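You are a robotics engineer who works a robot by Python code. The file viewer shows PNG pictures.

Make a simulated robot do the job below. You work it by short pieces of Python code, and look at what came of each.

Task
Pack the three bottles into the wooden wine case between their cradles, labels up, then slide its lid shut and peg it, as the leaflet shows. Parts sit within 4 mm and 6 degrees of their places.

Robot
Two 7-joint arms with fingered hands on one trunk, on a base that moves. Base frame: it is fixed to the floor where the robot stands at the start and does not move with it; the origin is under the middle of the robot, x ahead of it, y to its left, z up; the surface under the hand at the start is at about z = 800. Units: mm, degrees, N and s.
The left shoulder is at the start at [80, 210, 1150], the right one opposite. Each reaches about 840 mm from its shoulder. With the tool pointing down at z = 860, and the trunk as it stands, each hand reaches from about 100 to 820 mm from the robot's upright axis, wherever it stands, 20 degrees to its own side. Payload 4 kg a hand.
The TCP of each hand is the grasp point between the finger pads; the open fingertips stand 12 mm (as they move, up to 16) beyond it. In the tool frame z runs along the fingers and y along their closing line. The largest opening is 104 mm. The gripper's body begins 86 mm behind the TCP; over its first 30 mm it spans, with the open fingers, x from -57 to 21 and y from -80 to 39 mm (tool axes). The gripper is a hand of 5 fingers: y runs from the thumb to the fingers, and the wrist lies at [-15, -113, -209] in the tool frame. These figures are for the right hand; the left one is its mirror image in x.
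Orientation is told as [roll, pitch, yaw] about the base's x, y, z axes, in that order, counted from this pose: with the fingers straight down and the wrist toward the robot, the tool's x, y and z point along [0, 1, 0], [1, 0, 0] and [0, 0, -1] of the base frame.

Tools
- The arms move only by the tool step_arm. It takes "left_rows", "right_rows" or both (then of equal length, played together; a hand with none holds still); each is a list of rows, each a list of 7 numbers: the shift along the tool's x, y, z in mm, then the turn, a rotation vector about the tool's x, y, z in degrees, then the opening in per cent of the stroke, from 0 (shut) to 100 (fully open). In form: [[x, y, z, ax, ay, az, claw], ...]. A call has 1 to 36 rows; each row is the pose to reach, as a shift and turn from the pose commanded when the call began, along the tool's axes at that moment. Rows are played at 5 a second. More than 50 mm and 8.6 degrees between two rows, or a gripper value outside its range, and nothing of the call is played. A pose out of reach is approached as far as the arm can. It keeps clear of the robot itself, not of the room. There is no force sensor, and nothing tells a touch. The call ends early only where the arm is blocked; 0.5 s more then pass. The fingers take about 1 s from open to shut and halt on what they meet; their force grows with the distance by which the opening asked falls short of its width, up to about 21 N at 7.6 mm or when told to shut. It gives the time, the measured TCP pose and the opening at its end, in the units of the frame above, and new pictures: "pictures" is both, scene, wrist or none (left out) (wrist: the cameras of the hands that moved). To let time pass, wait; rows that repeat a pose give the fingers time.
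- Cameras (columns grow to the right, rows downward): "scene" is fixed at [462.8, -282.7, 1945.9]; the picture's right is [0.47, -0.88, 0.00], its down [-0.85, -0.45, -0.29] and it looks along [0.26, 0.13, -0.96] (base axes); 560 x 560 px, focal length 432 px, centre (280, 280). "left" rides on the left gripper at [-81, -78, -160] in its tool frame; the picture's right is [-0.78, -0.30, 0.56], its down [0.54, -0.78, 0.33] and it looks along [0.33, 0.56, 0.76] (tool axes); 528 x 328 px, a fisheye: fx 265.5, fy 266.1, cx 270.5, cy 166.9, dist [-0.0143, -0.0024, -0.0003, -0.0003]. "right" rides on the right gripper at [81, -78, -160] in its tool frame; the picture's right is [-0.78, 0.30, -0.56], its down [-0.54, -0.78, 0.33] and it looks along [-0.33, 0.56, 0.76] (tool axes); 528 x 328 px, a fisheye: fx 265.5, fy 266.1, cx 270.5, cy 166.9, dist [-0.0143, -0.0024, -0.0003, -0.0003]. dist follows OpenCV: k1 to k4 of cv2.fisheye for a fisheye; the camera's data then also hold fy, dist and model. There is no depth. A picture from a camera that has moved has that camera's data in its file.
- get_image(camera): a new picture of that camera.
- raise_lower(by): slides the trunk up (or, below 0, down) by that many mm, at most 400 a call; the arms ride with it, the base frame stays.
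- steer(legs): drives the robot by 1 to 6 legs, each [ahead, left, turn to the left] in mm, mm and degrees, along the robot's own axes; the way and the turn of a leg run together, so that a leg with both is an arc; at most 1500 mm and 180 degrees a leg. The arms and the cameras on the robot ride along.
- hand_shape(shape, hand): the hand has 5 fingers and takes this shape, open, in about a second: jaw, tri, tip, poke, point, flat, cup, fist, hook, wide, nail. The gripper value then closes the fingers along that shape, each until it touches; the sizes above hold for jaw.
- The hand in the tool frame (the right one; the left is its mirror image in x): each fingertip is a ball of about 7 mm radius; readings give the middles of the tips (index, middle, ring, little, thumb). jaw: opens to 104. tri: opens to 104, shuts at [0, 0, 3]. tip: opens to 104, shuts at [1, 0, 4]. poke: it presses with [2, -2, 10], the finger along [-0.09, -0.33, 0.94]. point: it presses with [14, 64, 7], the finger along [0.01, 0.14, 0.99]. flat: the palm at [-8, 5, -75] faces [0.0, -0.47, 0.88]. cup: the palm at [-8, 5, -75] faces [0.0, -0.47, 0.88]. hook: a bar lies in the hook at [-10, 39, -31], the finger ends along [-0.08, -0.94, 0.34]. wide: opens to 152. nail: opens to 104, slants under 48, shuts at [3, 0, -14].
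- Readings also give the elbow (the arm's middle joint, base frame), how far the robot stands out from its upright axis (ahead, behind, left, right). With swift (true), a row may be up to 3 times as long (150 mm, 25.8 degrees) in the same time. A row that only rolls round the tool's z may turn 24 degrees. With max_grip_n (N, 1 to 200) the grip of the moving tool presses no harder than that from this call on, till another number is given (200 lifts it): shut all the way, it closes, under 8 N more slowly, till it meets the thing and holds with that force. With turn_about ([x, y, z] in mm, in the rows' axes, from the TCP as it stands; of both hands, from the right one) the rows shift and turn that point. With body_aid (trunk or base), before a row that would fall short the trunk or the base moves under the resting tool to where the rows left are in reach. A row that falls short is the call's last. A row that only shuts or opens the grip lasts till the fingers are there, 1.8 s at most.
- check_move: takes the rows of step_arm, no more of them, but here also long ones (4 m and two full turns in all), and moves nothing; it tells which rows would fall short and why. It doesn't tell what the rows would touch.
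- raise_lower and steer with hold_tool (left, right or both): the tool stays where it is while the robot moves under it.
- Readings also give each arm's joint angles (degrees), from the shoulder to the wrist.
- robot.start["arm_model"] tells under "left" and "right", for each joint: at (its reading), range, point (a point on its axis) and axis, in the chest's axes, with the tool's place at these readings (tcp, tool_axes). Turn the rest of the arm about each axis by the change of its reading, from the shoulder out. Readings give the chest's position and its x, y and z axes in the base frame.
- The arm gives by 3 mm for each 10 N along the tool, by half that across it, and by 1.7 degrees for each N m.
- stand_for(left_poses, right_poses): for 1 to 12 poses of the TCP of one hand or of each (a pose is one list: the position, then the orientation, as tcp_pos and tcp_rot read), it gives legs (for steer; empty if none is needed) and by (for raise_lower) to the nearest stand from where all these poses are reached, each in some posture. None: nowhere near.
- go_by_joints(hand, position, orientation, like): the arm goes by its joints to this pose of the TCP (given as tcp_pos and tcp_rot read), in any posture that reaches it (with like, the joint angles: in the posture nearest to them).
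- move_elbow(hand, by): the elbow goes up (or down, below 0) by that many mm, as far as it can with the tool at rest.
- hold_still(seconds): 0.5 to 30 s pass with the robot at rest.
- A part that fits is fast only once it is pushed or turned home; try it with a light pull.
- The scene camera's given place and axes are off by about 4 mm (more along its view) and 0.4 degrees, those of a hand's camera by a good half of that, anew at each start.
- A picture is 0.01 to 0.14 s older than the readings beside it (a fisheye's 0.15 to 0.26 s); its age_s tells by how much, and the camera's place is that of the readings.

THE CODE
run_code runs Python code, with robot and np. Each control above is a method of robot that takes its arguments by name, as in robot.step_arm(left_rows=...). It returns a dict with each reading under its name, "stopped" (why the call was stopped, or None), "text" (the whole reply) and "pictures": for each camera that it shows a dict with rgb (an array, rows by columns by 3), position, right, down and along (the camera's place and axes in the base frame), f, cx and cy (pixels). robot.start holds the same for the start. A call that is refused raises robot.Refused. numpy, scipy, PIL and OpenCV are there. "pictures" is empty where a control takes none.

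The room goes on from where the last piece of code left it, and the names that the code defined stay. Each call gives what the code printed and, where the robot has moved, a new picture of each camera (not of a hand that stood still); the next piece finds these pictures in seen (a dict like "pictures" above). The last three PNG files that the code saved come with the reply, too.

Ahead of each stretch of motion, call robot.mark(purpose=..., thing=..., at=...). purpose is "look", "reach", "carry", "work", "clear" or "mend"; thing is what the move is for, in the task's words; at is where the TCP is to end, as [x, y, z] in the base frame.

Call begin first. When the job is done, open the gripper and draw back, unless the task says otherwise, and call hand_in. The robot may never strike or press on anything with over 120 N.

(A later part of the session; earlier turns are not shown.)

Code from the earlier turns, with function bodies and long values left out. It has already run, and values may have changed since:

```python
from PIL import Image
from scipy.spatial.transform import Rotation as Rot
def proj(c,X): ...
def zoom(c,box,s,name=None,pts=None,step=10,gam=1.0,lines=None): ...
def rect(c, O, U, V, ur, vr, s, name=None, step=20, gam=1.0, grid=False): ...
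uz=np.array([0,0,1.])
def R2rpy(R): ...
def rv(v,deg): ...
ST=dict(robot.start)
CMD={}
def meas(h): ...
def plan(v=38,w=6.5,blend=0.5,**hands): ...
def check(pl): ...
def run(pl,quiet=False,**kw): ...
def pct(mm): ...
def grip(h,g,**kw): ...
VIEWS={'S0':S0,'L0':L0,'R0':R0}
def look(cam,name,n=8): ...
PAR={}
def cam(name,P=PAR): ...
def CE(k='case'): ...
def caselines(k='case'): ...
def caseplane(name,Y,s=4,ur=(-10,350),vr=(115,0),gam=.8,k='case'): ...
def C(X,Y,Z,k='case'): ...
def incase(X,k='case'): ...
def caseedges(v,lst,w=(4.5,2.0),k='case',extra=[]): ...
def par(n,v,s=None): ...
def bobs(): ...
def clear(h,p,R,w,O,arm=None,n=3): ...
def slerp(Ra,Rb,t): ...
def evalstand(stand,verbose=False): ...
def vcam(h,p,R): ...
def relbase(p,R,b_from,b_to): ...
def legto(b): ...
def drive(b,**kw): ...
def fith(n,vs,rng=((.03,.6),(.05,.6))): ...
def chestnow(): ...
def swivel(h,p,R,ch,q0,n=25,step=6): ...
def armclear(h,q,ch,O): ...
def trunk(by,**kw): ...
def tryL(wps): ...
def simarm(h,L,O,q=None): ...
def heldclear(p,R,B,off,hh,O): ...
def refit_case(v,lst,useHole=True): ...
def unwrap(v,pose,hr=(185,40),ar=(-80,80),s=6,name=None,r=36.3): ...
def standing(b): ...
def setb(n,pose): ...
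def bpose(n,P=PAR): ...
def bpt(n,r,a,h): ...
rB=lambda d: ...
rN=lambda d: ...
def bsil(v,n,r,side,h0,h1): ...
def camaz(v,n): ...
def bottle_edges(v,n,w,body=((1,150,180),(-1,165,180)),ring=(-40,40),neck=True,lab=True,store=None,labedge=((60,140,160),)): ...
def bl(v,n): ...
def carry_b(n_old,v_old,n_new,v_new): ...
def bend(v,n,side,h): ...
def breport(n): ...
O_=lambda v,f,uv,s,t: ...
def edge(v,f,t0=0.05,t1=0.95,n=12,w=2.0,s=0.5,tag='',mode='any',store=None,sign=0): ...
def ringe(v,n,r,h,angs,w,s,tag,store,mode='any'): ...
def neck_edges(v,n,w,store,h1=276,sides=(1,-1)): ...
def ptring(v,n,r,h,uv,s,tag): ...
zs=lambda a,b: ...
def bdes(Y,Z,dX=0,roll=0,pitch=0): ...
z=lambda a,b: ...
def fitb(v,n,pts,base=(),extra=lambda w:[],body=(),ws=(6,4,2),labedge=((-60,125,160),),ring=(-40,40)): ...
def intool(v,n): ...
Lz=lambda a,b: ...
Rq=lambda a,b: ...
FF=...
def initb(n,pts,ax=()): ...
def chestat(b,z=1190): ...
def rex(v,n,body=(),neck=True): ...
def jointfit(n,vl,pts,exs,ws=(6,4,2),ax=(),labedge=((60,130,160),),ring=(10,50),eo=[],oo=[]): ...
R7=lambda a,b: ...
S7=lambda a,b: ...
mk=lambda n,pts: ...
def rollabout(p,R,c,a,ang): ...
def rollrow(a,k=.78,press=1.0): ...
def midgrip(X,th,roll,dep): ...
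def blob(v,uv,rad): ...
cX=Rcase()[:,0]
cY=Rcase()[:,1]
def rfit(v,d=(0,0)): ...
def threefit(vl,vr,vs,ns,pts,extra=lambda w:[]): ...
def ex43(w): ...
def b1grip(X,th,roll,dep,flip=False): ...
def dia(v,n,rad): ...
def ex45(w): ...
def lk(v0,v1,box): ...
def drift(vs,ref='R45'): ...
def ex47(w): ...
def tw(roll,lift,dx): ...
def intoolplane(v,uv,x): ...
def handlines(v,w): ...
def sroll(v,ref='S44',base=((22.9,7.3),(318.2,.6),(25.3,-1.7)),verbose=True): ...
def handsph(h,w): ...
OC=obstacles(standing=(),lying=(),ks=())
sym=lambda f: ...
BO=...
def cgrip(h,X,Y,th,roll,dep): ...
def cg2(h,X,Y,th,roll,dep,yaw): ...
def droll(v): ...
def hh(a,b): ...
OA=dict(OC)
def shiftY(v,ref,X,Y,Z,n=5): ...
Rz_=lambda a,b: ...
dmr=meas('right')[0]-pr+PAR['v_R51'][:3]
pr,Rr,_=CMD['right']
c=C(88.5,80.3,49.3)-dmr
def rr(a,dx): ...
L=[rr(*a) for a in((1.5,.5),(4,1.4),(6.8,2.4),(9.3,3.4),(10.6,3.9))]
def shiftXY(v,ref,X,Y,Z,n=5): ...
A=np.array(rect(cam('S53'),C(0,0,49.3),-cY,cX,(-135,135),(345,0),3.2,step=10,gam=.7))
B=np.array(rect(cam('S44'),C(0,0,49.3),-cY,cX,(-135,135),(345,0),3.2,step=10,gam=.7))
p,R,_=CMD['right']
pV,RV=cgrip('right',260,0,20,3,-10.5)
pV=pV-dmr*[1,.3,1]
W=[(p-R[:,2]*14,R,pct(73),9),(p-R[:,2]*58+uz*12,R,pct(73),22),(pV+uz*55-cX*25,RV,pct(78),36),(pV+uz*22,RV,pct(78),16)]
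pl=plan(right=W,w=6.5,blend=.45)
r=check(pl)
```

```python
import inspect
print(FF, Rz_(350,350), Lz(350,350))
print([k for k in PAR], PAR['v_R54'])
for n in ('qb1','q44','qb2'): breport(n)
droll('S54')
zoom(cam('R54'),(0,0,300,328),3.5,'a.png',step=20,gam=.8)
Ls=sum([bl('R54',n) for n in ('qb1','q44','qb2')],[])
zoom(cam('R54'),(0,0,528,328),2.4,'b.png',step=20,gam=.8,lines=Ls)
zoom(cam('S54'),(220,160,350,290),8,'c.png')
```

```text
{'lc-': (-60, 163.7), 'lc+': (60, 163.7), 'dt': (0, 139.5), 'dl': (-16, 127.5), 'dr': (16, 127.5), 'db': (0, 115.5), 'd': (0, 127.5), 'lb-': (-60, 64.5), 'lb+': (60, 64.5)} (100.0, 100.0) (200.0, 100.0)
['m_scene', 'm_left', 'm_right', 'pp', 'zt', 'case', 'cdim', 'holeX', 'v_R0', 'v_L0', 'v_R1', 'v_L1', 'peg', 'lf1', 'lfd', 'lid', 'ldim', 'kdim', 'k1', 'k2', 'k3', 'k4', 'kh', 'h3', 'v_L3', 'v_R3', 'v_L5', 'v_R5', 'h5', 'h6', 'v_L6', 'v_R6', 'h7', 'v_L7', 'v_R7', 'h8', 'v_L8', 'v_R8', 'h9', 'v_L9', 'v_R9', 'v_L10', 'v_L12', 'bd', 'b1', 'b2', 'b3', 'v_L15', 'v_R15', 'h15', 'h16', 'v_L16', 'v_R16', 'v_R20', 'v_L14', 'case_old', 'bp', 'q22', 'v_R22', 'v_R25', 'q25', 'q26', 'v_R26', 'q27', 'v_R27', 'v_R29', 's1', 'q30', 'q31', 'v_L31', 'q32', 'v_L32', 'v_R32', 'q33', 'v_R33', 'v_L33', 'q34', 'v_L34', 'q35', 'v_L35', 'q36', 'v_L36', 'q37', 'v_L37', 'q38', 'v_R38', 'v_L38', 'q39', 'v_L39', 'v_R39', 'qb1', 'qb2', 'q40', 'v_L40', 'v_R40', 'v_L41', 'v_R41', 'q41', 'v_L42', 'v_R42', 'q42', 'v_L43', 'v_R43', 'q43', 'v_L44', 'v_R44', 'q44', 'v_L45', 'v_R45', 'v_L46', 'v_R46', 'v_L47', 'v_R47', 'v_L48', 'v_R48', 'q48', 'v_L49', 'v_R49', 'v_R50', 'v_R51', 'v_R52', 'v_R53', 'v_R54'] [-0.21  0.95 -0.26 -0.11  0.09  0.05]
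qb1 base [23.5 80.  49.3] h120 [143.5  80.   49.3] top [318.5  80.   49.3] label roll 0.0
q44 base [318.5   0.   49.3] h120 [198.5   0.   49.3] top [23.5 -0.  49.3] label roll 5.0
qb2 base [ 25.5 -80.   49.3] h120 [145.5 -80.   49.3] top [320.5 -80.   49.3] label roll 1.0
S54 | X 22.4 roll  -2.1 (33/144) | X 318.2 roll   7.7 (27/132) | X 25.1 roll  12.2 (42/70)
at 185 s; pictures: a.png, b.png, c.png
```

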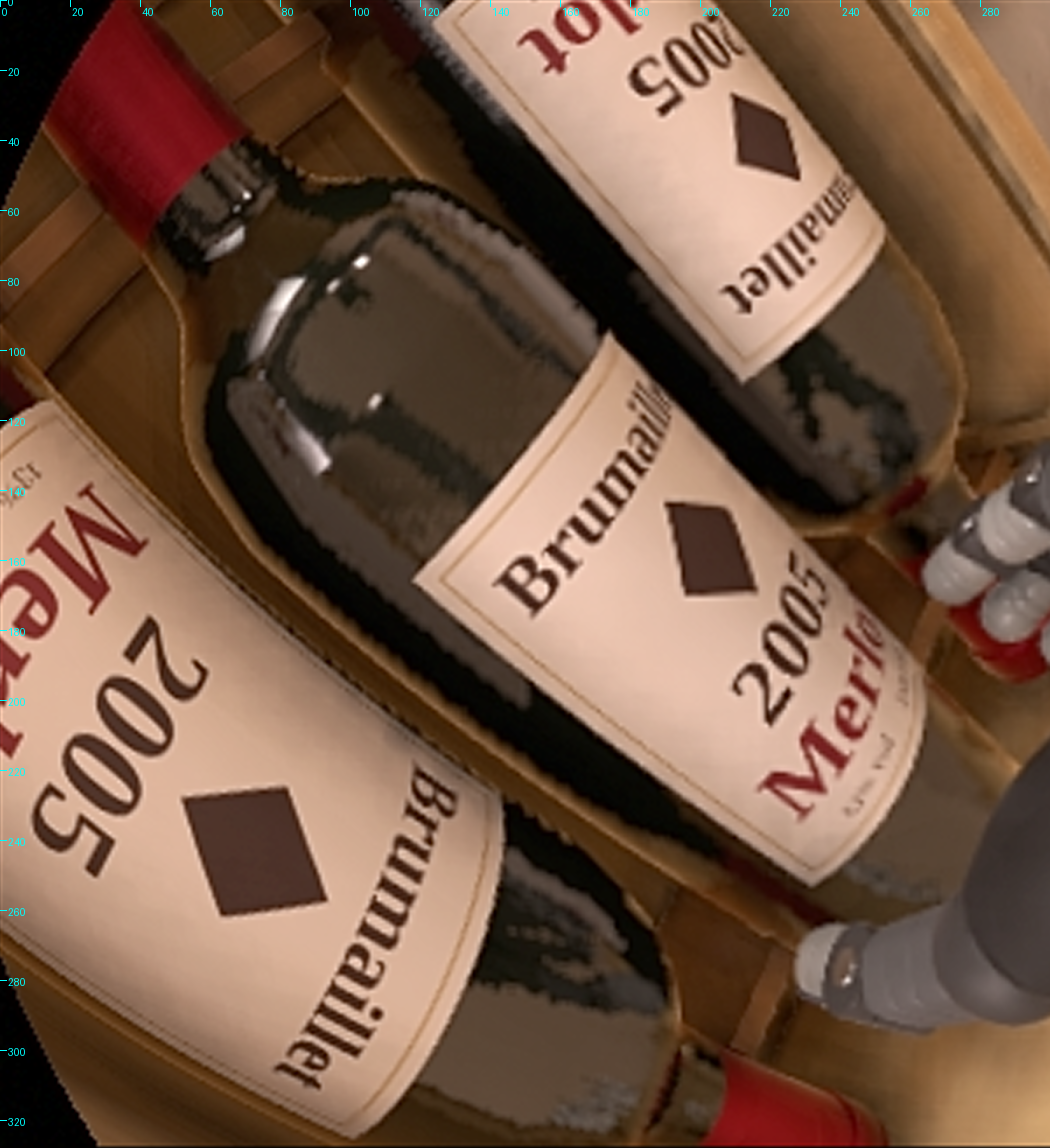

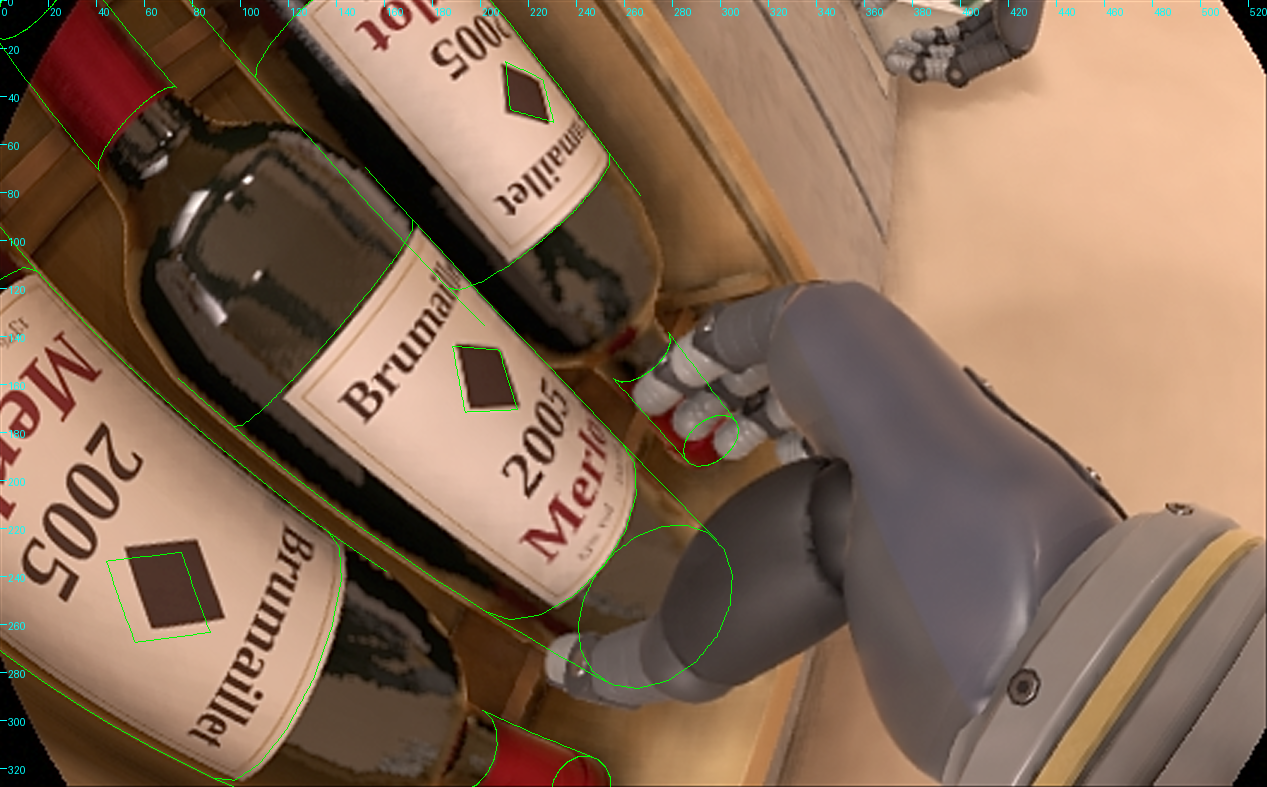

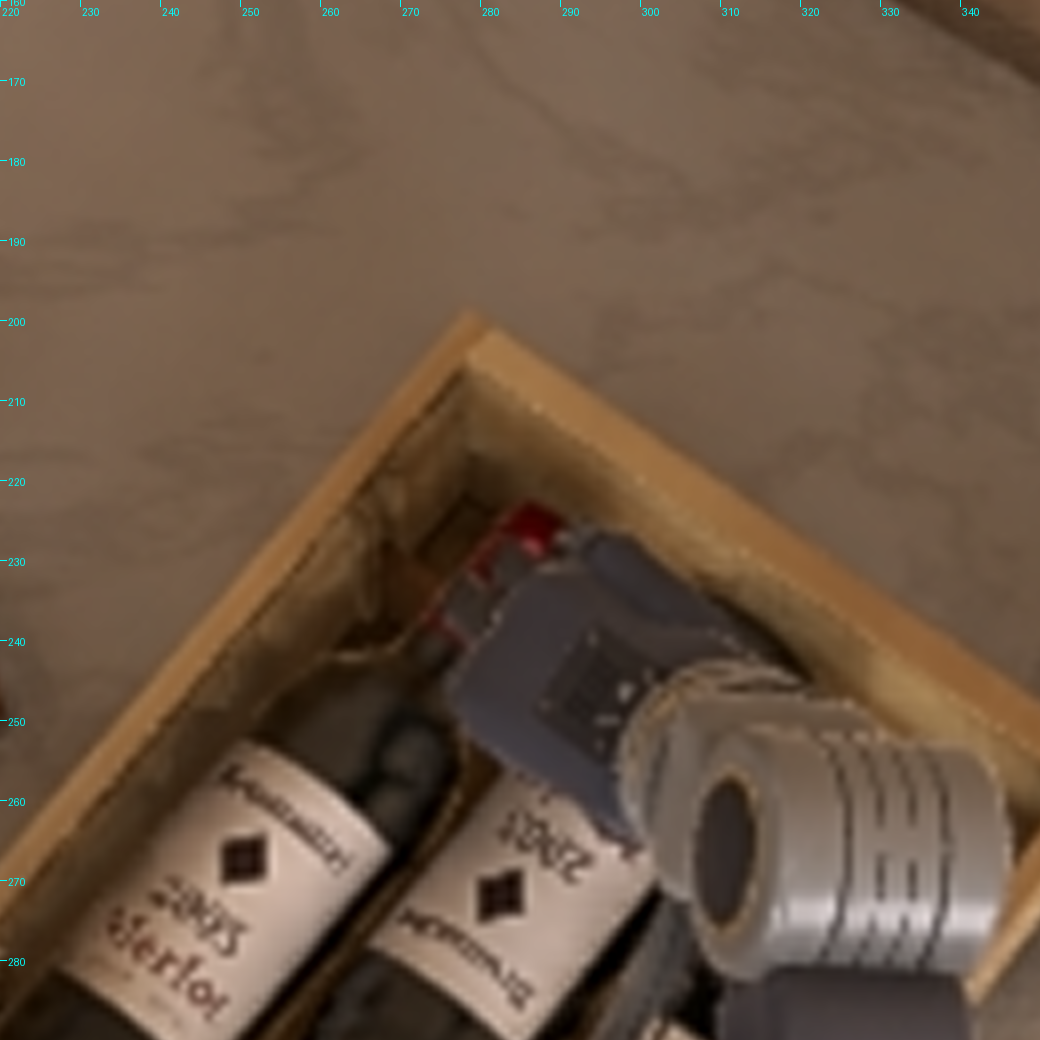

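```python
def match(v,n,uvs,keys):
    c=cam(v); out=[]
    P={k:proj(c,bpt(n,rB,*FF[k])(PAR)) for k in keys}
    d0=np.mean(uvs,0)-np.mean([P[k] for k in keys],0) if len(uvs)==len(keys) else 0
    for uv in uvs:
        k=min(keys,key=lambda k:np.linalg.norm(P[k]+d0-uv)); out.append((v,k,tuple(uv)))
    return out
Dk=['dt','dl','dr','db']; Lk=['lc-','lc+','lb-','lb+']
Z=lambda L:[np.array(Rz_(*a)) for a in L]
pts={'qb1':match('R54','qb1',Z([(733,90),(790,122),(800,180),(737,165)]),Dk)+match('R54','qb1',Z([(745,382)]),Lk),
 'q44':match('R54','q44',Z([(665,501),(729,509),(757,595),(683,595)]),Dk)+match('R54','q44',Z([(412,579),(812,885)]),Lk),
 'qb2':match('R54','qb2',Z([(181,798),(289,786),(328,901),(220,916)]),Dk)}
print(pts)
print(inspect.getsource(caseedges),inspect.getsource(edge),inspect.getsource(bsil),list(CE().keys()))
zoom(cam('R54'),(0,0,528,328),2.4,'b.png',step=20,gam=.8,lines=caselines() if callable(caselines) else caselines)
```

```text
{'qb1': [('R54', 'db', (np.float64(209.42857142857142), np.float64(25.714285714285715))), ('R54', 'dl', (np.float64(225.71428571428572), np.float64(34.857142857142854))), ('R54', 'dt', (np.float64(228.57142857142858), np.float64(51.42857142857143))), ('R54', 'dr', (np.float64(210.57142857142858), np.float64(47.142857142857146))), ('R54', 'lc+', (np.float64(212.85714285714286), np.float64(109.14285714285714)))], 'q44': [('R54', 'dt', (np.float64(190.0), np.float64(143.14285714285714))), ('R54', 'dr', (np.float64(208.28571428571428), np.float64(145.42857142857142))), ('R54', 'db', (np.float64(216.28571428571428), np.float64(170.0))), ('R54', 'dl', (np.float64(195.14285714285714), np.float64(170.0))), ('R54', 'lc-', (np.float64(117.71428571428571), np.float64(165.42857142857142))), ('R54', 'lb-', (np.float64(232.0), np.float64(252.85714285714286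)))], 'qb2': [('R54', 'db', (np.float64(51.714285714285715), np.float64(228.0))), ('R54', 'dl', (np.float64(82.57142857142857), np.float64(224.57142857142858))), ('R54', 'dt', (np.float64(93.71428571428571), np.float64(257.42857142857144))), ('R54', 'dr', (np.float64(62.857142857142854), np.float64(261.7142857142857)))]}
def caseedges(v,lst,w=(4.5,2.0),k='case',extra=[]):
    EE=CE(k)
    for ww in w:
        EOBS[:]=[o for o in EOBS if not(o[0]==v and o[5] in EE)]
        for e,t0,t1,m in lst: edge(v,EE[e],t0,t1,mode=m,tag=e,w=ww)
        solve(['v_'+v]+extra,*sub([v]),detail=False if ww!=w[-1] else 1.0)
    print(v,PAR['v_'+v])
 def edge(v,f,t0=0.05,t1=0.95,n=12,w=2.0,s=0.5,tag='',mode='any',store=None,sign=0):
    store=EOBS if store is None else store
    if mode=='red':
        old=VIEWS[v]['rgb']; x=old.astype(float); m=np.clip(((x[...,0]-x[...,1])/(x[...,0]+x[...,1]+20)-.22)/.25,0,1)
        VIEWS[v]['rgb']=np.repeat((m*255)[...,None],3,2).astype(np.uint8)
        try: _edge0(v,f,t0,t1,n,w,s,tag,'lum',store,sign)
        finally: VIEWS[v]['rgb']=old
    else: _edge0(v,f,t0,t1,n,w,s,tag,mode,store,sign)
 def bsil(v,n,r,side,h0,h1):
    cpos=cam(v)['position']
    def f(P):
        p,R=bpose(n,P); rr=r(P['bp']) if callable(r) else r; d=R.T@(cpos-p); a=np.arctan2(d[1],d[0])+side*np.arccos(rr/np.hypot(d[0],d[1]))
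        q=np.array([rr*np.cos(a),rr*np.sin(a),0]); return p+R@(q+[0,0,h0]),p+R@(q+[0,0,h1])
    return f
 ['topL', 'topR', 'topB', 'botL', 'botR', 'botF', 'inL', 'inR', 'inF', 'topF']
at 185 s; pictures: b.png
```

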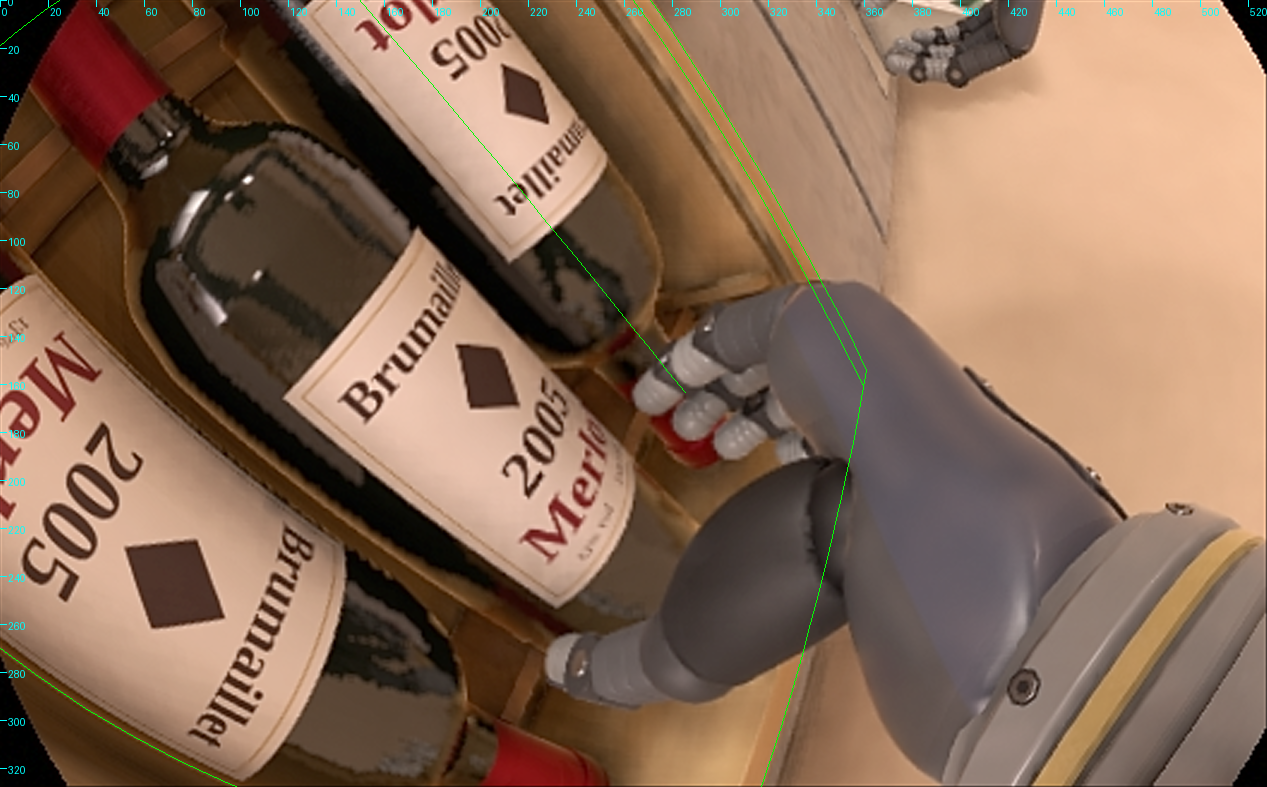

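```python
def ex54(w):
    e=[]; v='R54'; EE=CE()
    edge(v,EE['topL'],.45,.75,mode='sat',tag='topL',w=w,store=e)
    edge(v,EE['topB'],.6,.85,mode='sat',tag='topB',w=w,store=e)
    for s in (1,-1):
        edge(v,bsil(v,'q44',rN,s,240,275),mode='red',tag='n3%d'%s,w=w+1,store=e)
        edge(v,bsil(v,'qb2',rB,s,85,158),mode='lum',tag='b2%d'%s,w=w+2,store=e) 
    return e
threefit('R54',None,None,('qb1','q44','qb2'),pts,ex54)
Ls=sum([bl('R54',n) for n in ('qb1','q44','qb2')],[])+caselines()
zoom(cam('R54'),(0,0,340,328),3.6,'b.png',step=20,gam=.8,lines=Ls)
```

```text
R54 qb1dl [-0.76 -1.39]
[-1.85  0.86  0.81 -0.53  0.61  0.01] [np.float64(1.1), np.float64(0.7), np.float64(0.4)]
qb1 base [21.68 80.15 49.67] h120 [141.68  80.1   49.63] top [316.68  80.02  49.57] label roll -1.7
q44 base [318.21  -0.16  48.86] h120 [198.21  -0.21  48.78] top [23.21 -0.29 48.66] label roll 8.4
qb2 base [ 26.39 -80.21  46.39] h120 [146.39 -80.21  46.36] top [321.39 -80.21  46.32] label roll 6.9
at 185 s; pictures: b.png
```

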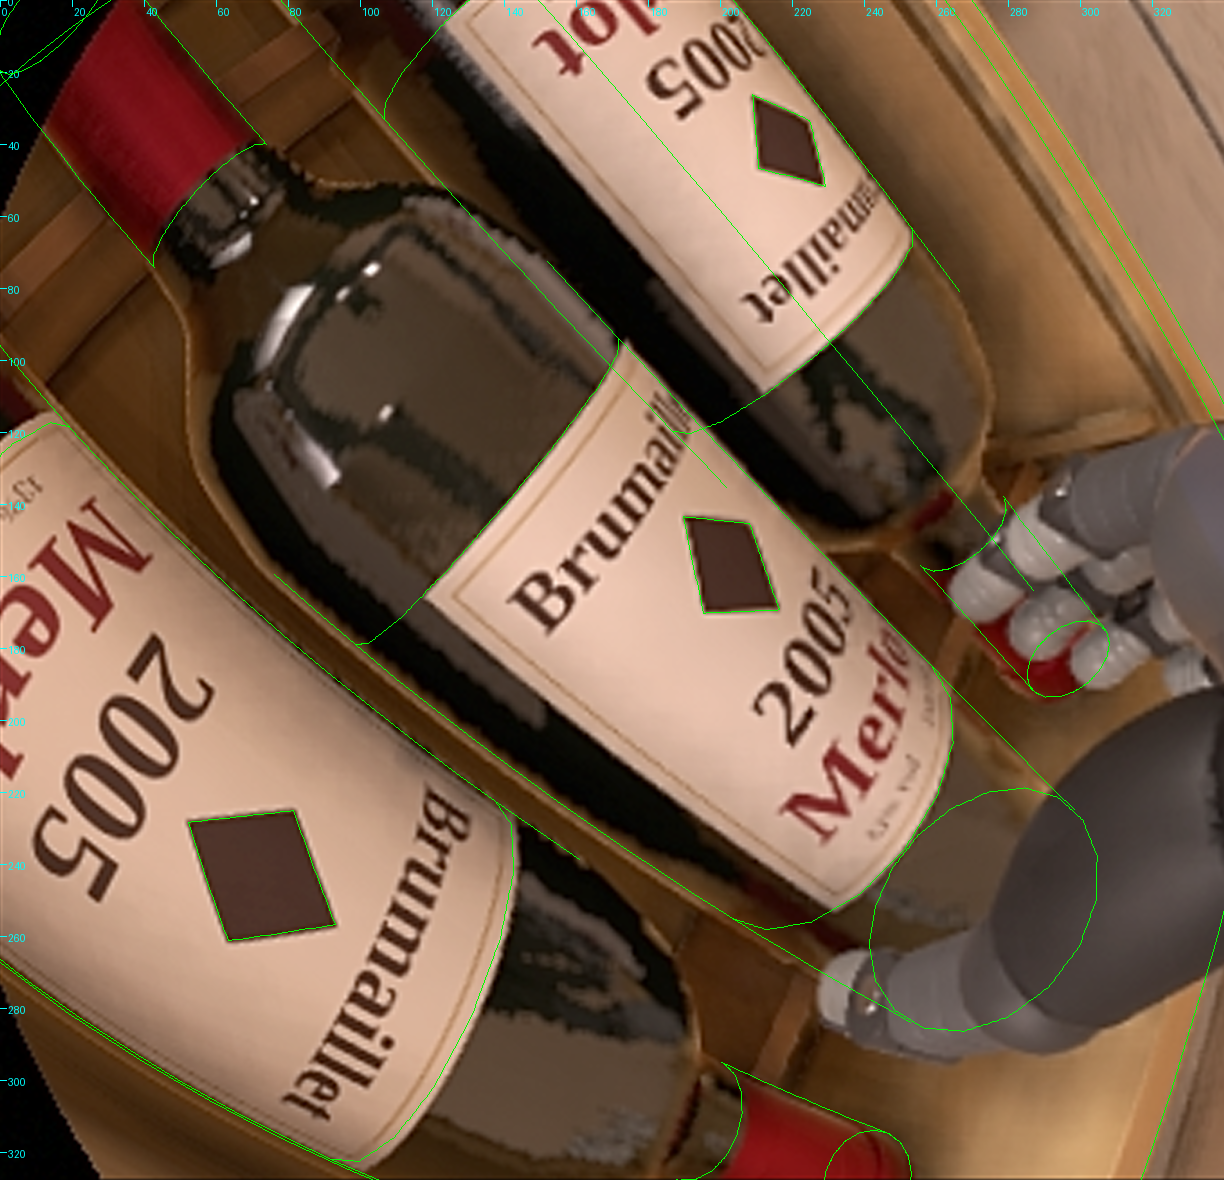

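```python
c=cam('R54')
for s in (1,-1): print(s,proj(c,np.array(bsil('R54','qb2',rB,s,85,158)(PAR))))
def ex54(w):
    e=[]; v='R54'; EE=CE()
    edge(v,EE['topL'],.45,.75,mode='sat',tag='topL',w=w,store=e)
    edge(v,EE['topB'],.6,.85,mode='sat',tag='topB',w=w,store=e)
    for s in (1,-1):
        edge(v,bsil(v,'q44',rN,s,240,275),mode='red',tag='n3%d'%s,w=w+1,store=e)
        q=proj(cam(v),np.array(bsil(v,'qb2',rB,s,85,158)(PAR)))
        if q[0][1]<200: edge(v,bsil(v,'qb2',rB,s,70,158),mode='lum',tag='b2%d'%s,w=w+2,store=e) 
    return e
par('v_R54',np.zeros(6))
threefit('R54',None,None,('qb1','q44','qb2'),pts,ex54)
Ls=sum([bl('R54',n) for n in ('qb1','q44','qb2')],[])+caselines()
zoom(cam('R54'),(0,0,340,328),3.6,'b.png',step=20,gam=.8,lines=Ls)
```

```text
1 [[-21.21 248.9 ]
 [ 84.86 318.72]]
-1 [[ 41.41 141.79]
 [131.65 218.28]]
R54 qb1dl [-0.61 -1.51]
[-0.48  1.12 -0.11 -0.15  0.19  0.07] [np.float64(1.1), np.float64(0.7), np.float64(0.4)]
qb1 base [22.81 80.09 49.41] h120 [142.81  80.07  49.39] top [317.81  80.04  49.37] label roll -2.2
q44 base [319.29   0.    48.23] h120 [199.29  -0.11  48.08] top [24.29 -0.29 47.86] label roll 8.5
qb2 base [ 26.84 -80.06  49.44] h120 [146.84 -80.43  49.38] top [321.84 -80.96  49.31] label roll 8.5
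at 185 s; pictures: b.png
```

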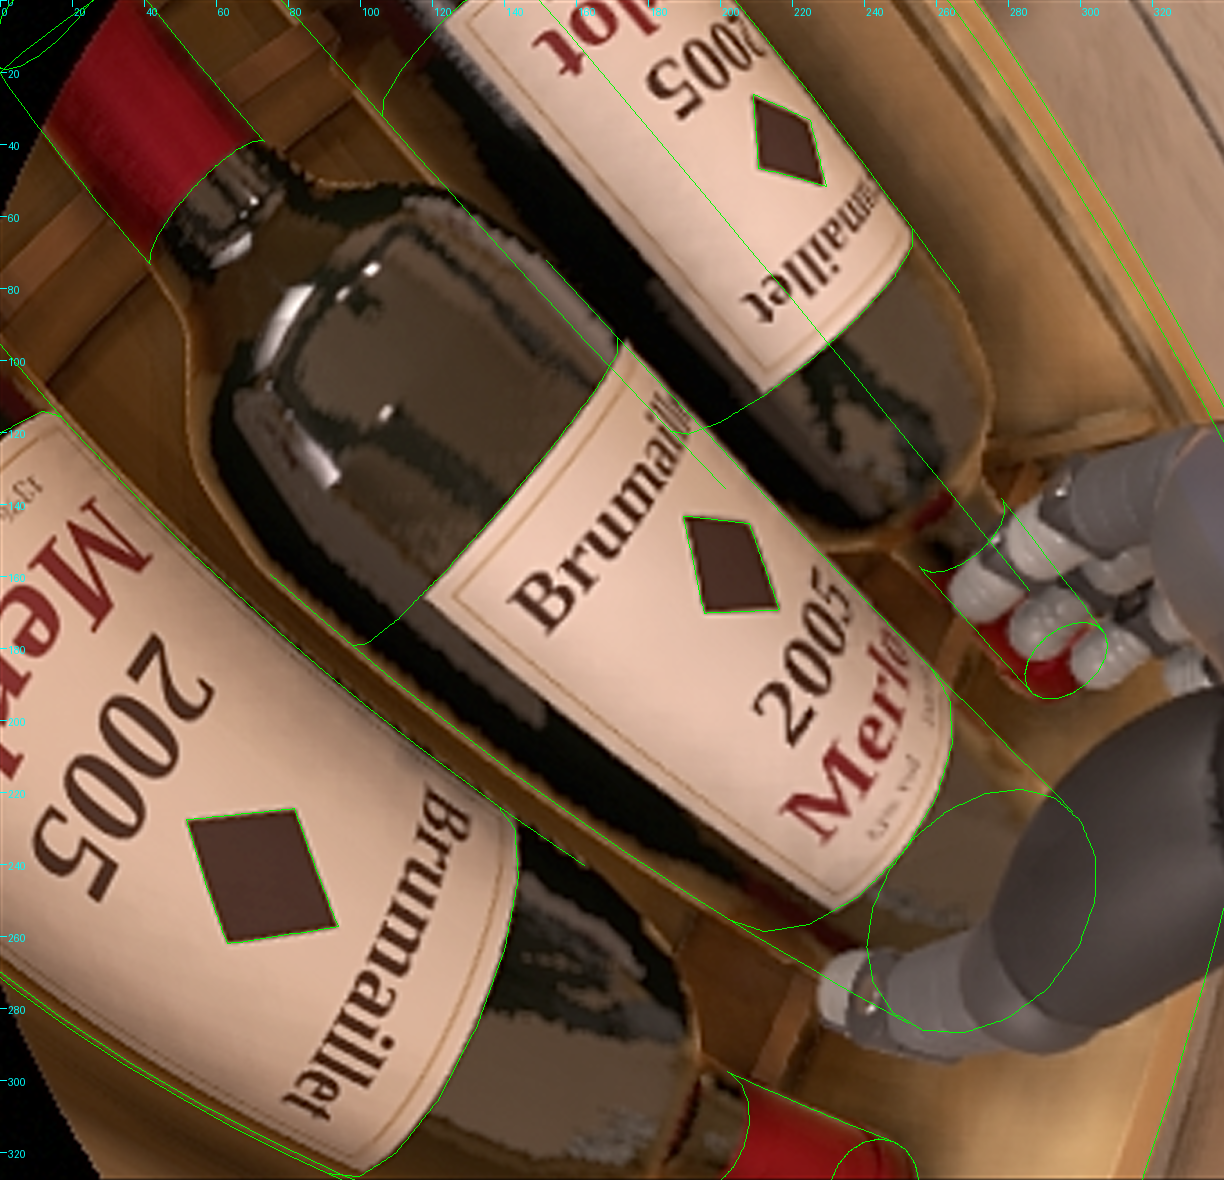

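```python
for k in VIEWS:
    if k[0]=='S' and k[1:].isdigit() and int(k[1:])>=40:
        try: print(k,VIEWS[k].get('time'),end=' '); droll(k)
        except Exception as e: print(k,e)
print(VIEWS['S54'].keys())
ims=[zoom(cam(k),(220,230,340,350),4) for k in VIEWS if k[0]=='S' and k[1:].isdigit() and int(k[1:])>=49]
W=Image.new('RGB',(480*3,960))
for i,im in enumerate(ims[:6]): W.paste(im,(480*(i%3),480*(i//3)))
W.save('a.png')
```

```text
S41 None S41 | X 22.6 roll -16.8 (56/123) | X 316.6 roll  18.0 (85/86) | X 26.4 roll  -1.0 (35/152)
S42 None S42 | X 25.9 roll  16.0 (79/80) | X 318.0 roll  -0.7 (59/81) | X 26.4 roll  -1.1 (35/154)
S43 None S43 | X 23.5 roll   7.3 (28/133) | X 318.6 roll -10.9 (35/150) | X 26.4 roll  -1.0 (35/156)
S44 None S44 | X 23.4 roll   9.0 (25/118) | X 318.2 roll   1.3 (33/146) | X 26.3 roll  -1.8 (35/155)
S45 None S45 | X 23.4 roll   9.5 (22/101) | X 318.4 roll   3.4 (26/108) | X 26.4 roll  -1.0 (36/158)
S46 None S46 | X 23.6 roll   9.5 (21/104) | X 319.1 roll   4.9 (26/109) | X 26.5 roll  -2.6 (36/157)
S47 None S47 | X 23.6 roll   9.8 (24/108) | X 318.0 roll   2.0 (34/160) | X 26.6 roll  -3.0 (36/157)
S48 None S48 | X 20.4 roll  10.7 (24/110) | X 318.4 roll   5.2 (31/130) | X 26.7 roll  -4.2 (36/156)
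S49 None S49 | X 20.2 roll   9.6 (27/114) | X 317.9 roll   5.6 (30/136) | X 25.8 roll  -5.6 (26/101)
S50 None S50 | X 20.3 roll   8.5 (25/107) | X 317.9 roll   5.6 (31/141) | X 26.4 roll   1.0 (23/102)
S51 None S51 | X 14.8 roll   4.8 (39/44) | X 317.9 roll   7.1 (30/146) | X 26.4 roll   5.4 (30/138)
S52 None S52 | X 16.8 roll   8.9 (24/54) | X 317.9 roll   7.5 (30/142) | X 26.5 roll   5.7 (30/137)
S53 None S53 | X 18.0 roll  -1.2 (40/44) | X 318.1 roll   7.6 (29/137) | X 26.4 roll   6.5 (30/131)
S54 None S54 | X 22.4 roll  -2.1 (33/144) | X 318.2 roll   7.7 (27/132) | X 25.1 roll  12.2 (42/70)
dict_keys(['position', 'right', 'down', 'along', 'f', 'cx', 'cy', 'age_s', 'rgb'])
at 185 s; pictures: a.png
```

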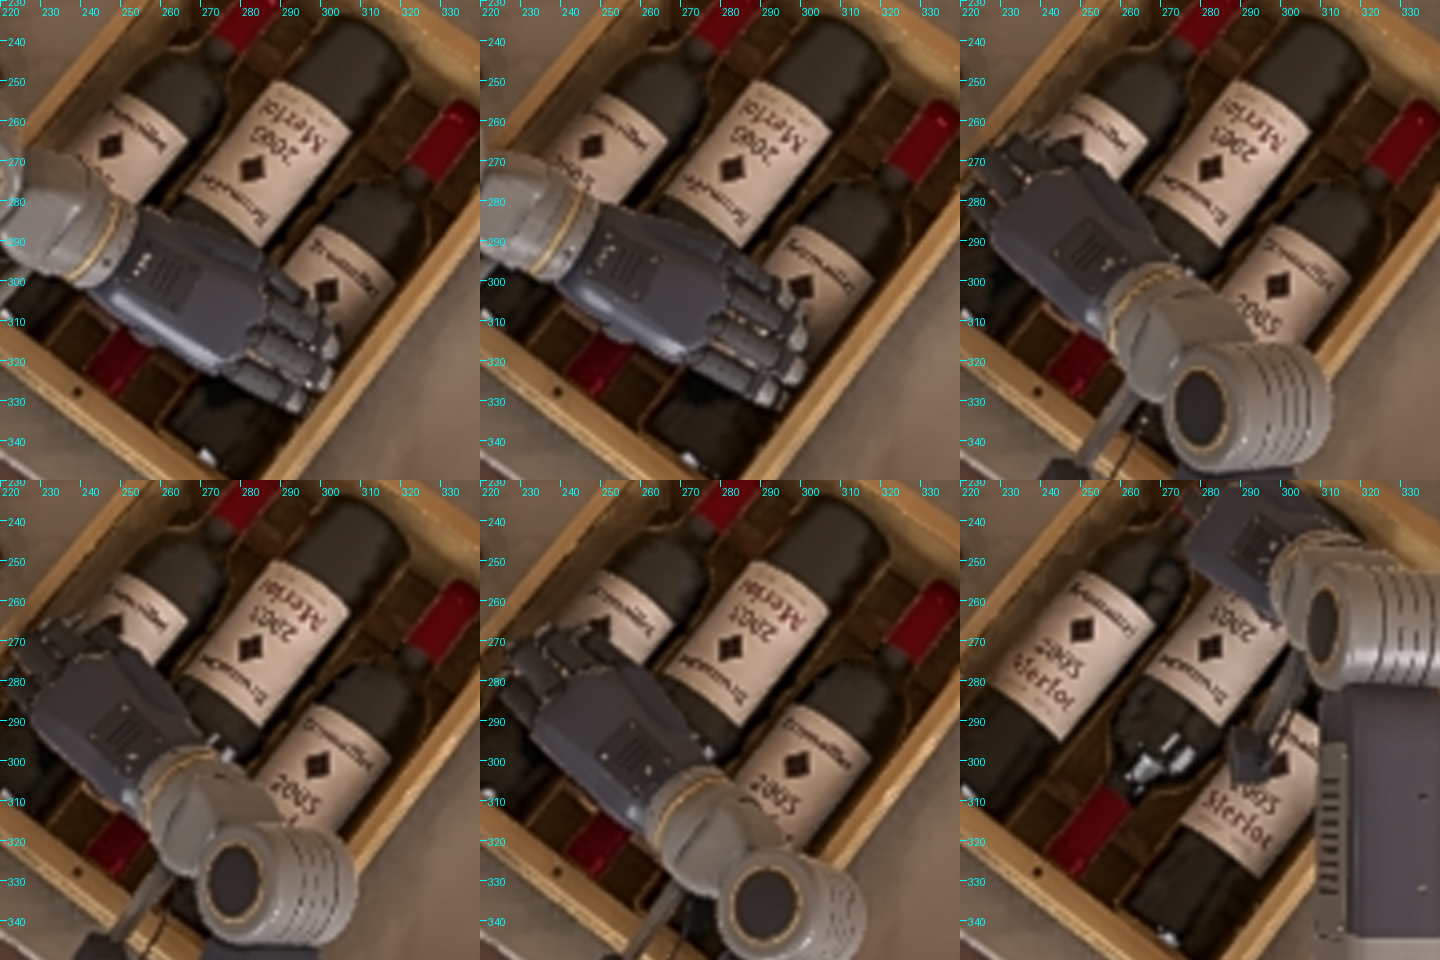

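```python
print(OA, OC, BO)
print(CMD['right'][0],R2rpy(CMD['right'][1]),CMD['right'][2],pV,R2rpy(RV))
pm,Rm=meas('right'); pt=pm+PAR['v_R54'][:3]; Rt=rv(uz,0)@Rot.from_rotvec(np.radians(PAR['v_R54'][3:])).as_matrix()@Rm
pw,Rw=cgrip('right',260,0,20,3,-10.5)
print('true',incase(pt),'want',incase(pw),np.degrees(Rot.from_matrix(Rt@Rw.T).as_rotvec()))
print(ST['right_fingertips'])
print([incase(np.array(t)) for t in (ST['right_fingertips'].values() if isinstance(ST['right_fingertips'],dict) else ST['right_fingertips'])])
```

```text
{'wallL': <function obstacles.<locals>.<lambda> at 0x7f691a0ee700>, 'wallR': <function obstacles.<locals>.<lambda> at 0x7f691a0ee980>, 'wallB': <function obstacles.<locals>.<lambda> at 0x7f691a0eec00>, 'wallF': <function obstacles.<locals>.<lambda> at 0x7f691a0ee660>, 'floor': <function obstacles.<locals>.<lambda> at 0x7f691a0eeca0>, 'table': <function obstacles.<locals>.<lambda> at 0x7f691a0eea20>, 'crF': <function <lambda>.<locals>.<lambda> at 0x7f691a0ef4c0>, 'crB': <function <lambda>.<locals>.<lambda> at 0x7f691a0ef600>, 'rib': <function <lambda>.<locals>.<lambda> at 0x7f691a0ec400>, 'b1': <function <lambda> at 0x7f691a0ef6a0>, 'b2': <function <lambda> at 0x7f691a0ef9c0>, 'b3': <function <lambda> at 0x7f691a0efec0>, 'k1': <function obstacles.<locals>.<lambda> at 0x7f691a0ec5e0>, 'k4': <function obstacles.<locals>.<lambda> at 0x7f691a0ecfe0>} {'wallL': <function obstacles.<locals>.<lambda> at 0x7f691a0ee700>, 'wallR': <function obstacles.<locals>.<lambda> at 0x7f691a0ee980>, 'wallB': <function obstacles.<locals>.<lambda> at 0x7f691a0eec00>, 'wallF': <function obstacles.<locals>.<lambda> at 0x7f691a0ee660>, 'floor': <function obstacles.<locals>.<lambda> at 0x7f691a0eeca0>, 'table': <function obstacles.<locals>.<lambda> at 0x7f691a0eea20>, 'crF':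 <function <lambda>.<locals>.<lambda> at 0x7f691a0ef4c0>, 'crB': <function <lambda>.<locals>.<lambda> at 0x7f691a0ef600>, 'rib': <function <lambda>.<locals>.<lambda> at 0x7f691a0ec400>} {'b1': <function <lambda> at 0x7f691a0ef6a0>, 'b2': <function <lambda> at 0x7f691a0ef9c0>, 'b3': <function <lambda> at 0x7f691a0efec0>}
[ 832.21 -146.27  885.87] [-20.     3.    80.64] 75.0 [ 832.21 -146.27  863.87] [-20.     3.    80.64]
true [256.06   3.94  85.06] want [258.87   0.71  62.88] [0.07 0.26 0.42]
[[5.5, 46.1, 3.6], [-11.3, 46.3, 3.8], [-27.4, 46.7, -0.1], [-43.3, 47.2, -14.1], [-0.4, -46.0, 2.3]]
[array([-589.66,   55.3 , -798.63]), array([-606.27,   52.77, -798.43]), array([-622.22,   50.55, -802.33]), array([-637.99,   48.45, -816.33]), array([-580.51,  -36.53, -799.93])]
at 185 s; pictures: none, as the robot has not moved
```

```python
pV2=pV+2.0*cX-2.8*cY
print(clear('right',pw,Rw,78,OA,n=6))
robot.mark(purpose='mend',thing='third bottle (label up)',at=list(map(float,pV2)))
run(plan(right=[(pV2+[0,0,14],RV,pct(78),12),(pV2,RV,pct(78),10)],blend=.4))
look('right','R55'); look('scene','S55'); droll('S55')
par('v_R55',np.zeros(6))
pm,Rm=meas('right'); print(incase(pm))
zoom(cam('R55'),(0,0,400,328),3.2,'b.png',step=20,gam=.8,lines=sum([bl('R55',n) for n in ('qb1','q44','qb2')],[])+caselines())
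```

```text
[(3.0, 'crB', 5), (3.2, 'b3', 0), (7.5, 'b1', 1), (12.2, 'b2', 21), (24.5, 'wallB', 15), (41.2, 'floor', 0)]
t 186.5 stopped None base [272.7, 7.0, -8.7] chest [275.2, 2.3, 1190.7]
right [ 834.  -146.9  863.7] [-19.9, 2.8, 80.9] w 76.7 | meas-cmd [ 0.27  2.46 -0.17] [0.21 0.07 0.25] 
   q [29.3, 54.6, -65.6, 74.4, 68.9, -66.1, -65.8] elbow [499.3, -377.3, 1007.8]
S55 | X 22.3 roll  -2.2 (33/144) | X 318.3 roll   7.8 (28/126) | X 25.4 roll  11.4 (72/58)
[259.2   -0.42  61.47]
at 187 s; pictures: scene, right, b.png
```

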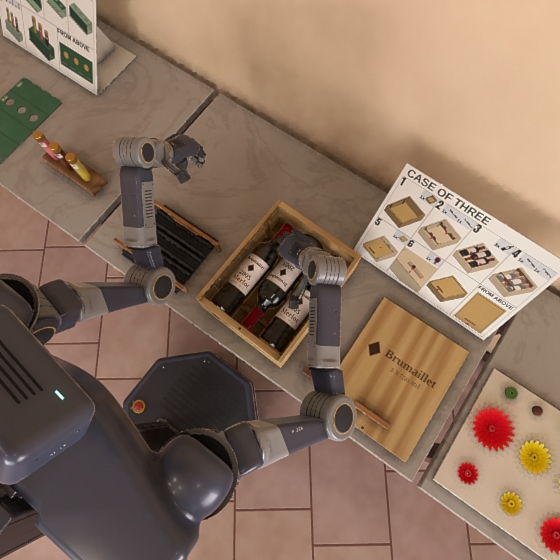

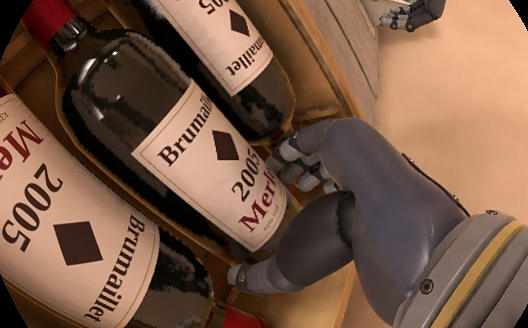

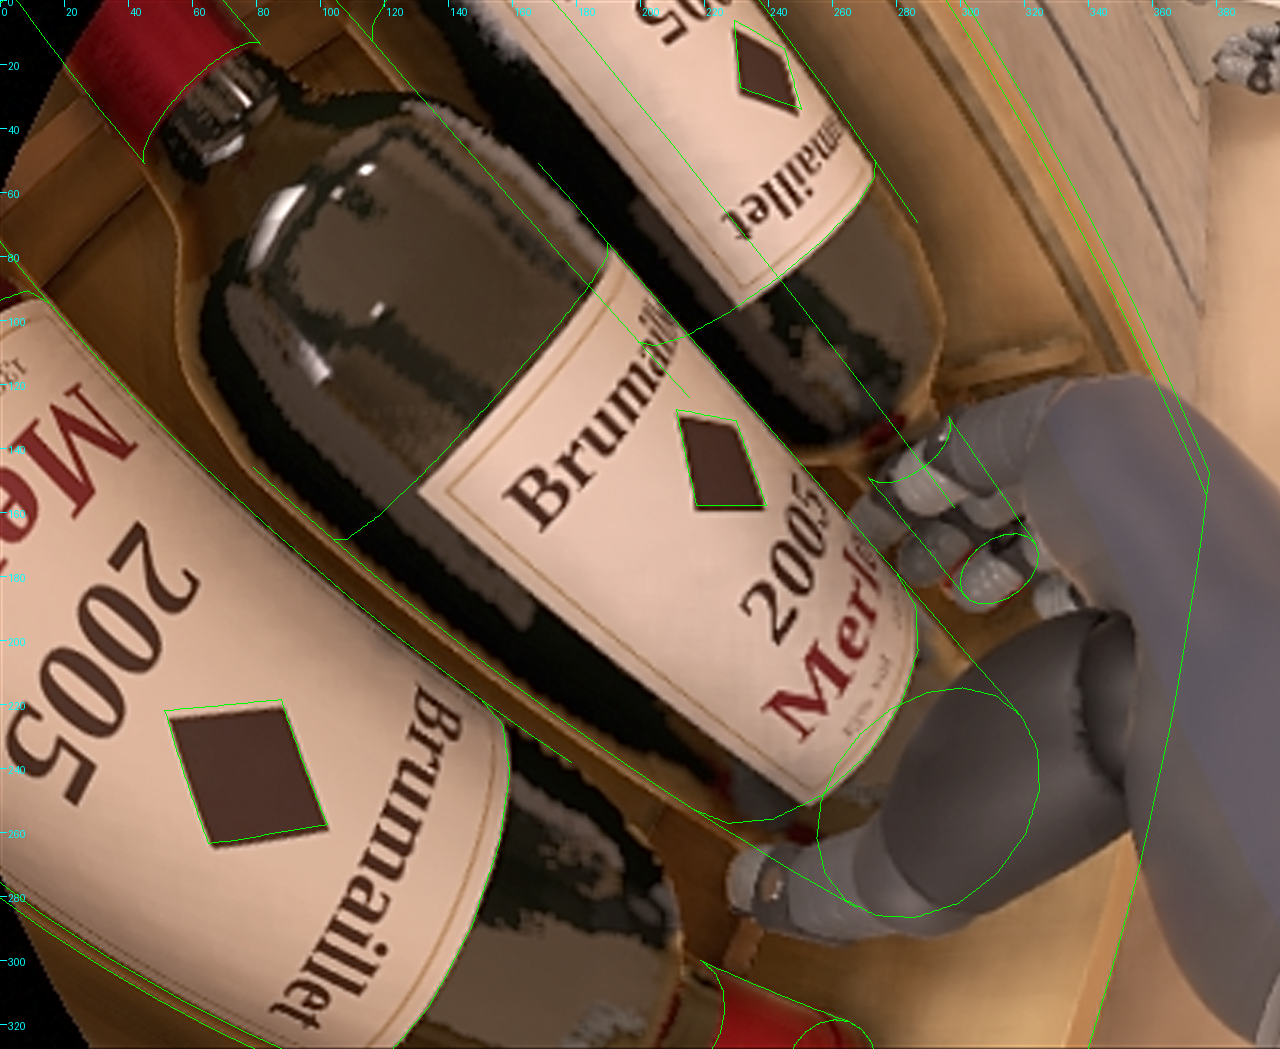

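```python
c3=C(260,0,49.3)-np.array([0,2.8,0.6])
p1,R1=rollabout(pV2,RV,c3,cX,8)
print(clear('right',p1+[0,2.8,.6],R1,72,OA,n=5))
grip('right',0,max_grip_n=16,quiet=True)
run(plan(right=[rollabout(pV2,RV,c3,cX,a)+(0,) for a in (4,8)],w=2.5,blend=.3))
look('right','R56'); look('scene','S56'); droll('S56')
par('v_R56',np.zeros(6))
zoom(cam('R56'),(0,0,300,328),3.5,'b.png',step=20,gam=.8,lines=sum([bl('R56',n) for n in ('qb1','q44','qb2')],[])+caselines())
```

```text
[(-0.7, 'b3', 0), (4.9, 'crB', 20), (7.8, 'b2', 21), (14.2, 'b1', 1), (24.5, 'wallB', 15)]
t 189.0 stopped None base [272.7, 6.9, -8.7] chest [274.4, 3.0, 1188.2]
right [ 833.1 -150.3  866.2] [-19.9, -4.6, 80.9] w 61.9 | meas-cmd [-0.34  0.84  2.48] [-0.38  0.16  0.27] 
   q [32.4, 51.9, -63.8, 73.6, 75.4, -63.9, -71.9] elbow [483.6, -380.1, 996.7]
S56 | X 21.9 roll  -3.7 (35/163) | X 318.8 roll   0.0 (31/139) | X 23.9 roll   1.9 (34/54)
at 189 s; pictures: scene, right, b.png
```

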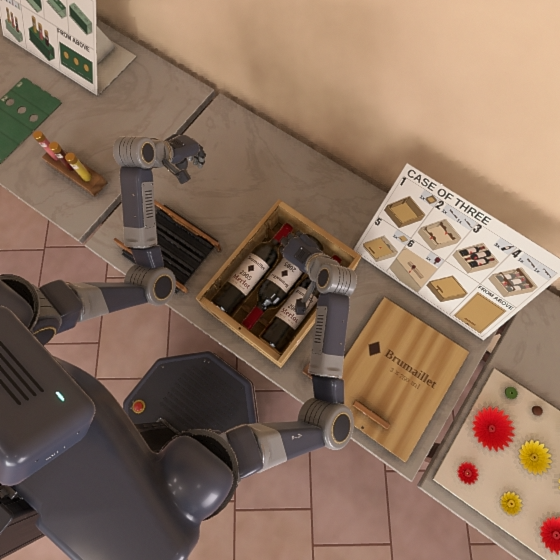

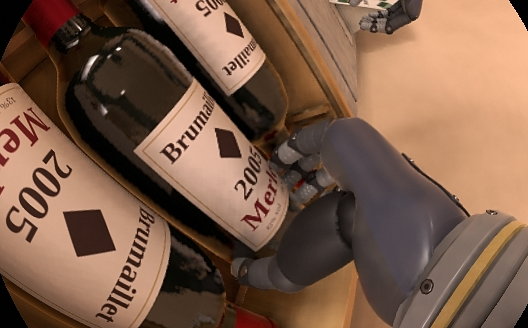

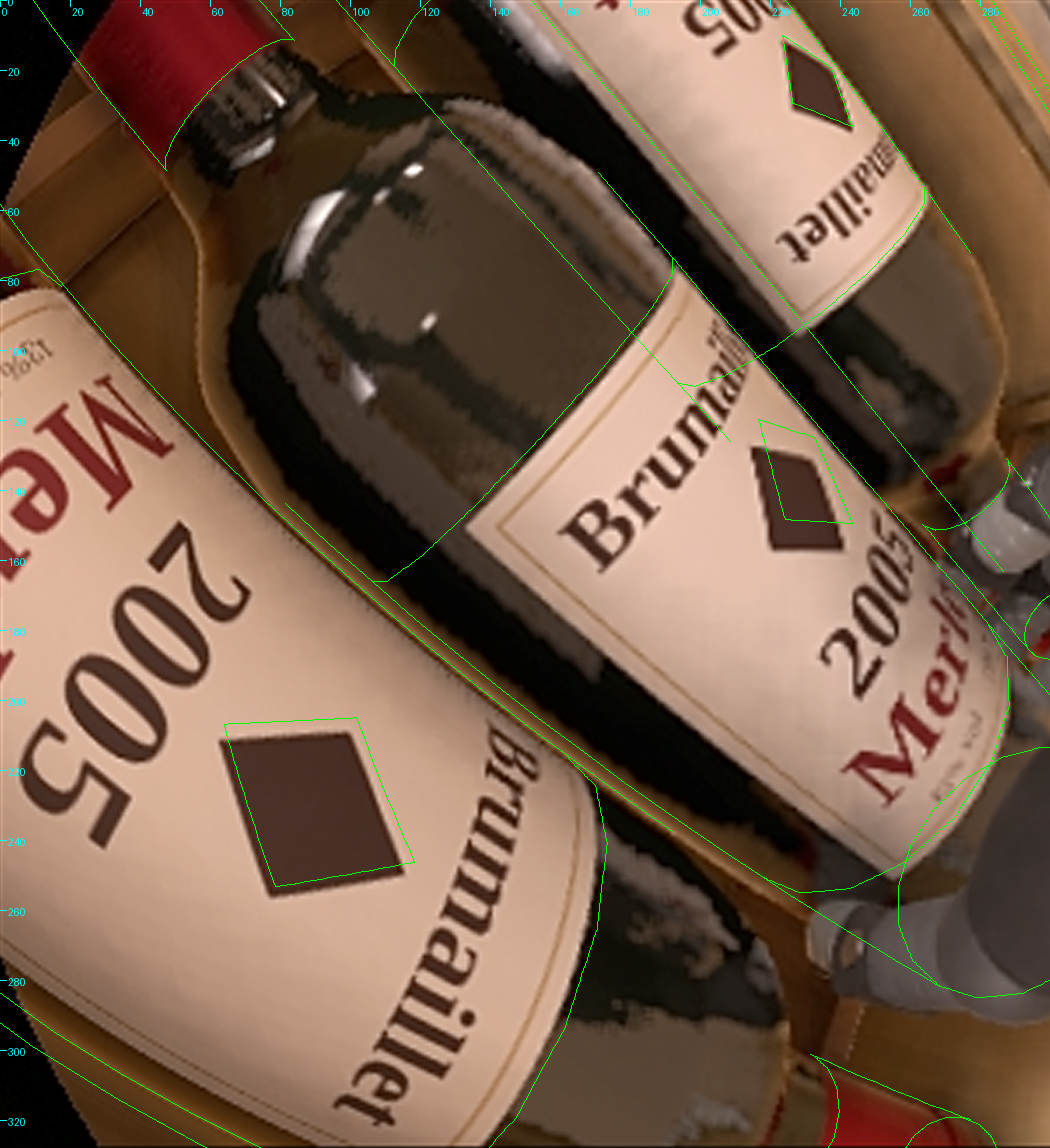

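```python
p,R,_=CMD['right']
robot.mark(purpose='clear',thing='third bottle',at=list(map(float,p+[0,-4,50])))
grip('right',pct(77),quiet=True)
run(plan(right=[(p+[0,0,22],R,pct(77),14),(p+[0,-4,50],R,pct(77),25)],blend=.4))
look('right','R57'); look('scene','S57'); droll('S57')
par('v_R57',np.zeros(6))
zoom(cam('R57'),(0,0,300,328),3.5,'b.png',step=20,gam=.8,lines=sum([bl('R57',n) for n in ('qb1','q44','qb2')],[])+caselines())
zoom(cam('R57'),(0,0,300,328),3.5,'a.png',step=20,gam=.8)
```

```text
t 191.6 stopped None base [272.7, 7.0, -8.7] chest [275.2, 3.0, 1188.5]
right [ 833.7 -152.5  913.9] [-19.7, -4.9, 81.0] w 75.8 | meas-cmd [0.26 2.64 0.18] [-0.05  0.31  0.38] 
   q [32.3, 56.3, -60.8, 76.7, 77.0, -68.9, -67.4] elbow [492.1, -390.5, 1012.2]
S57 | X 21.9 roll  -3.7 (34/155) | X 318.6 roll   3.0 (31/150) | X 36.0 roll   1.5 (33/52)
at 192 s; pictures: scene, right, b.png, a.png
```

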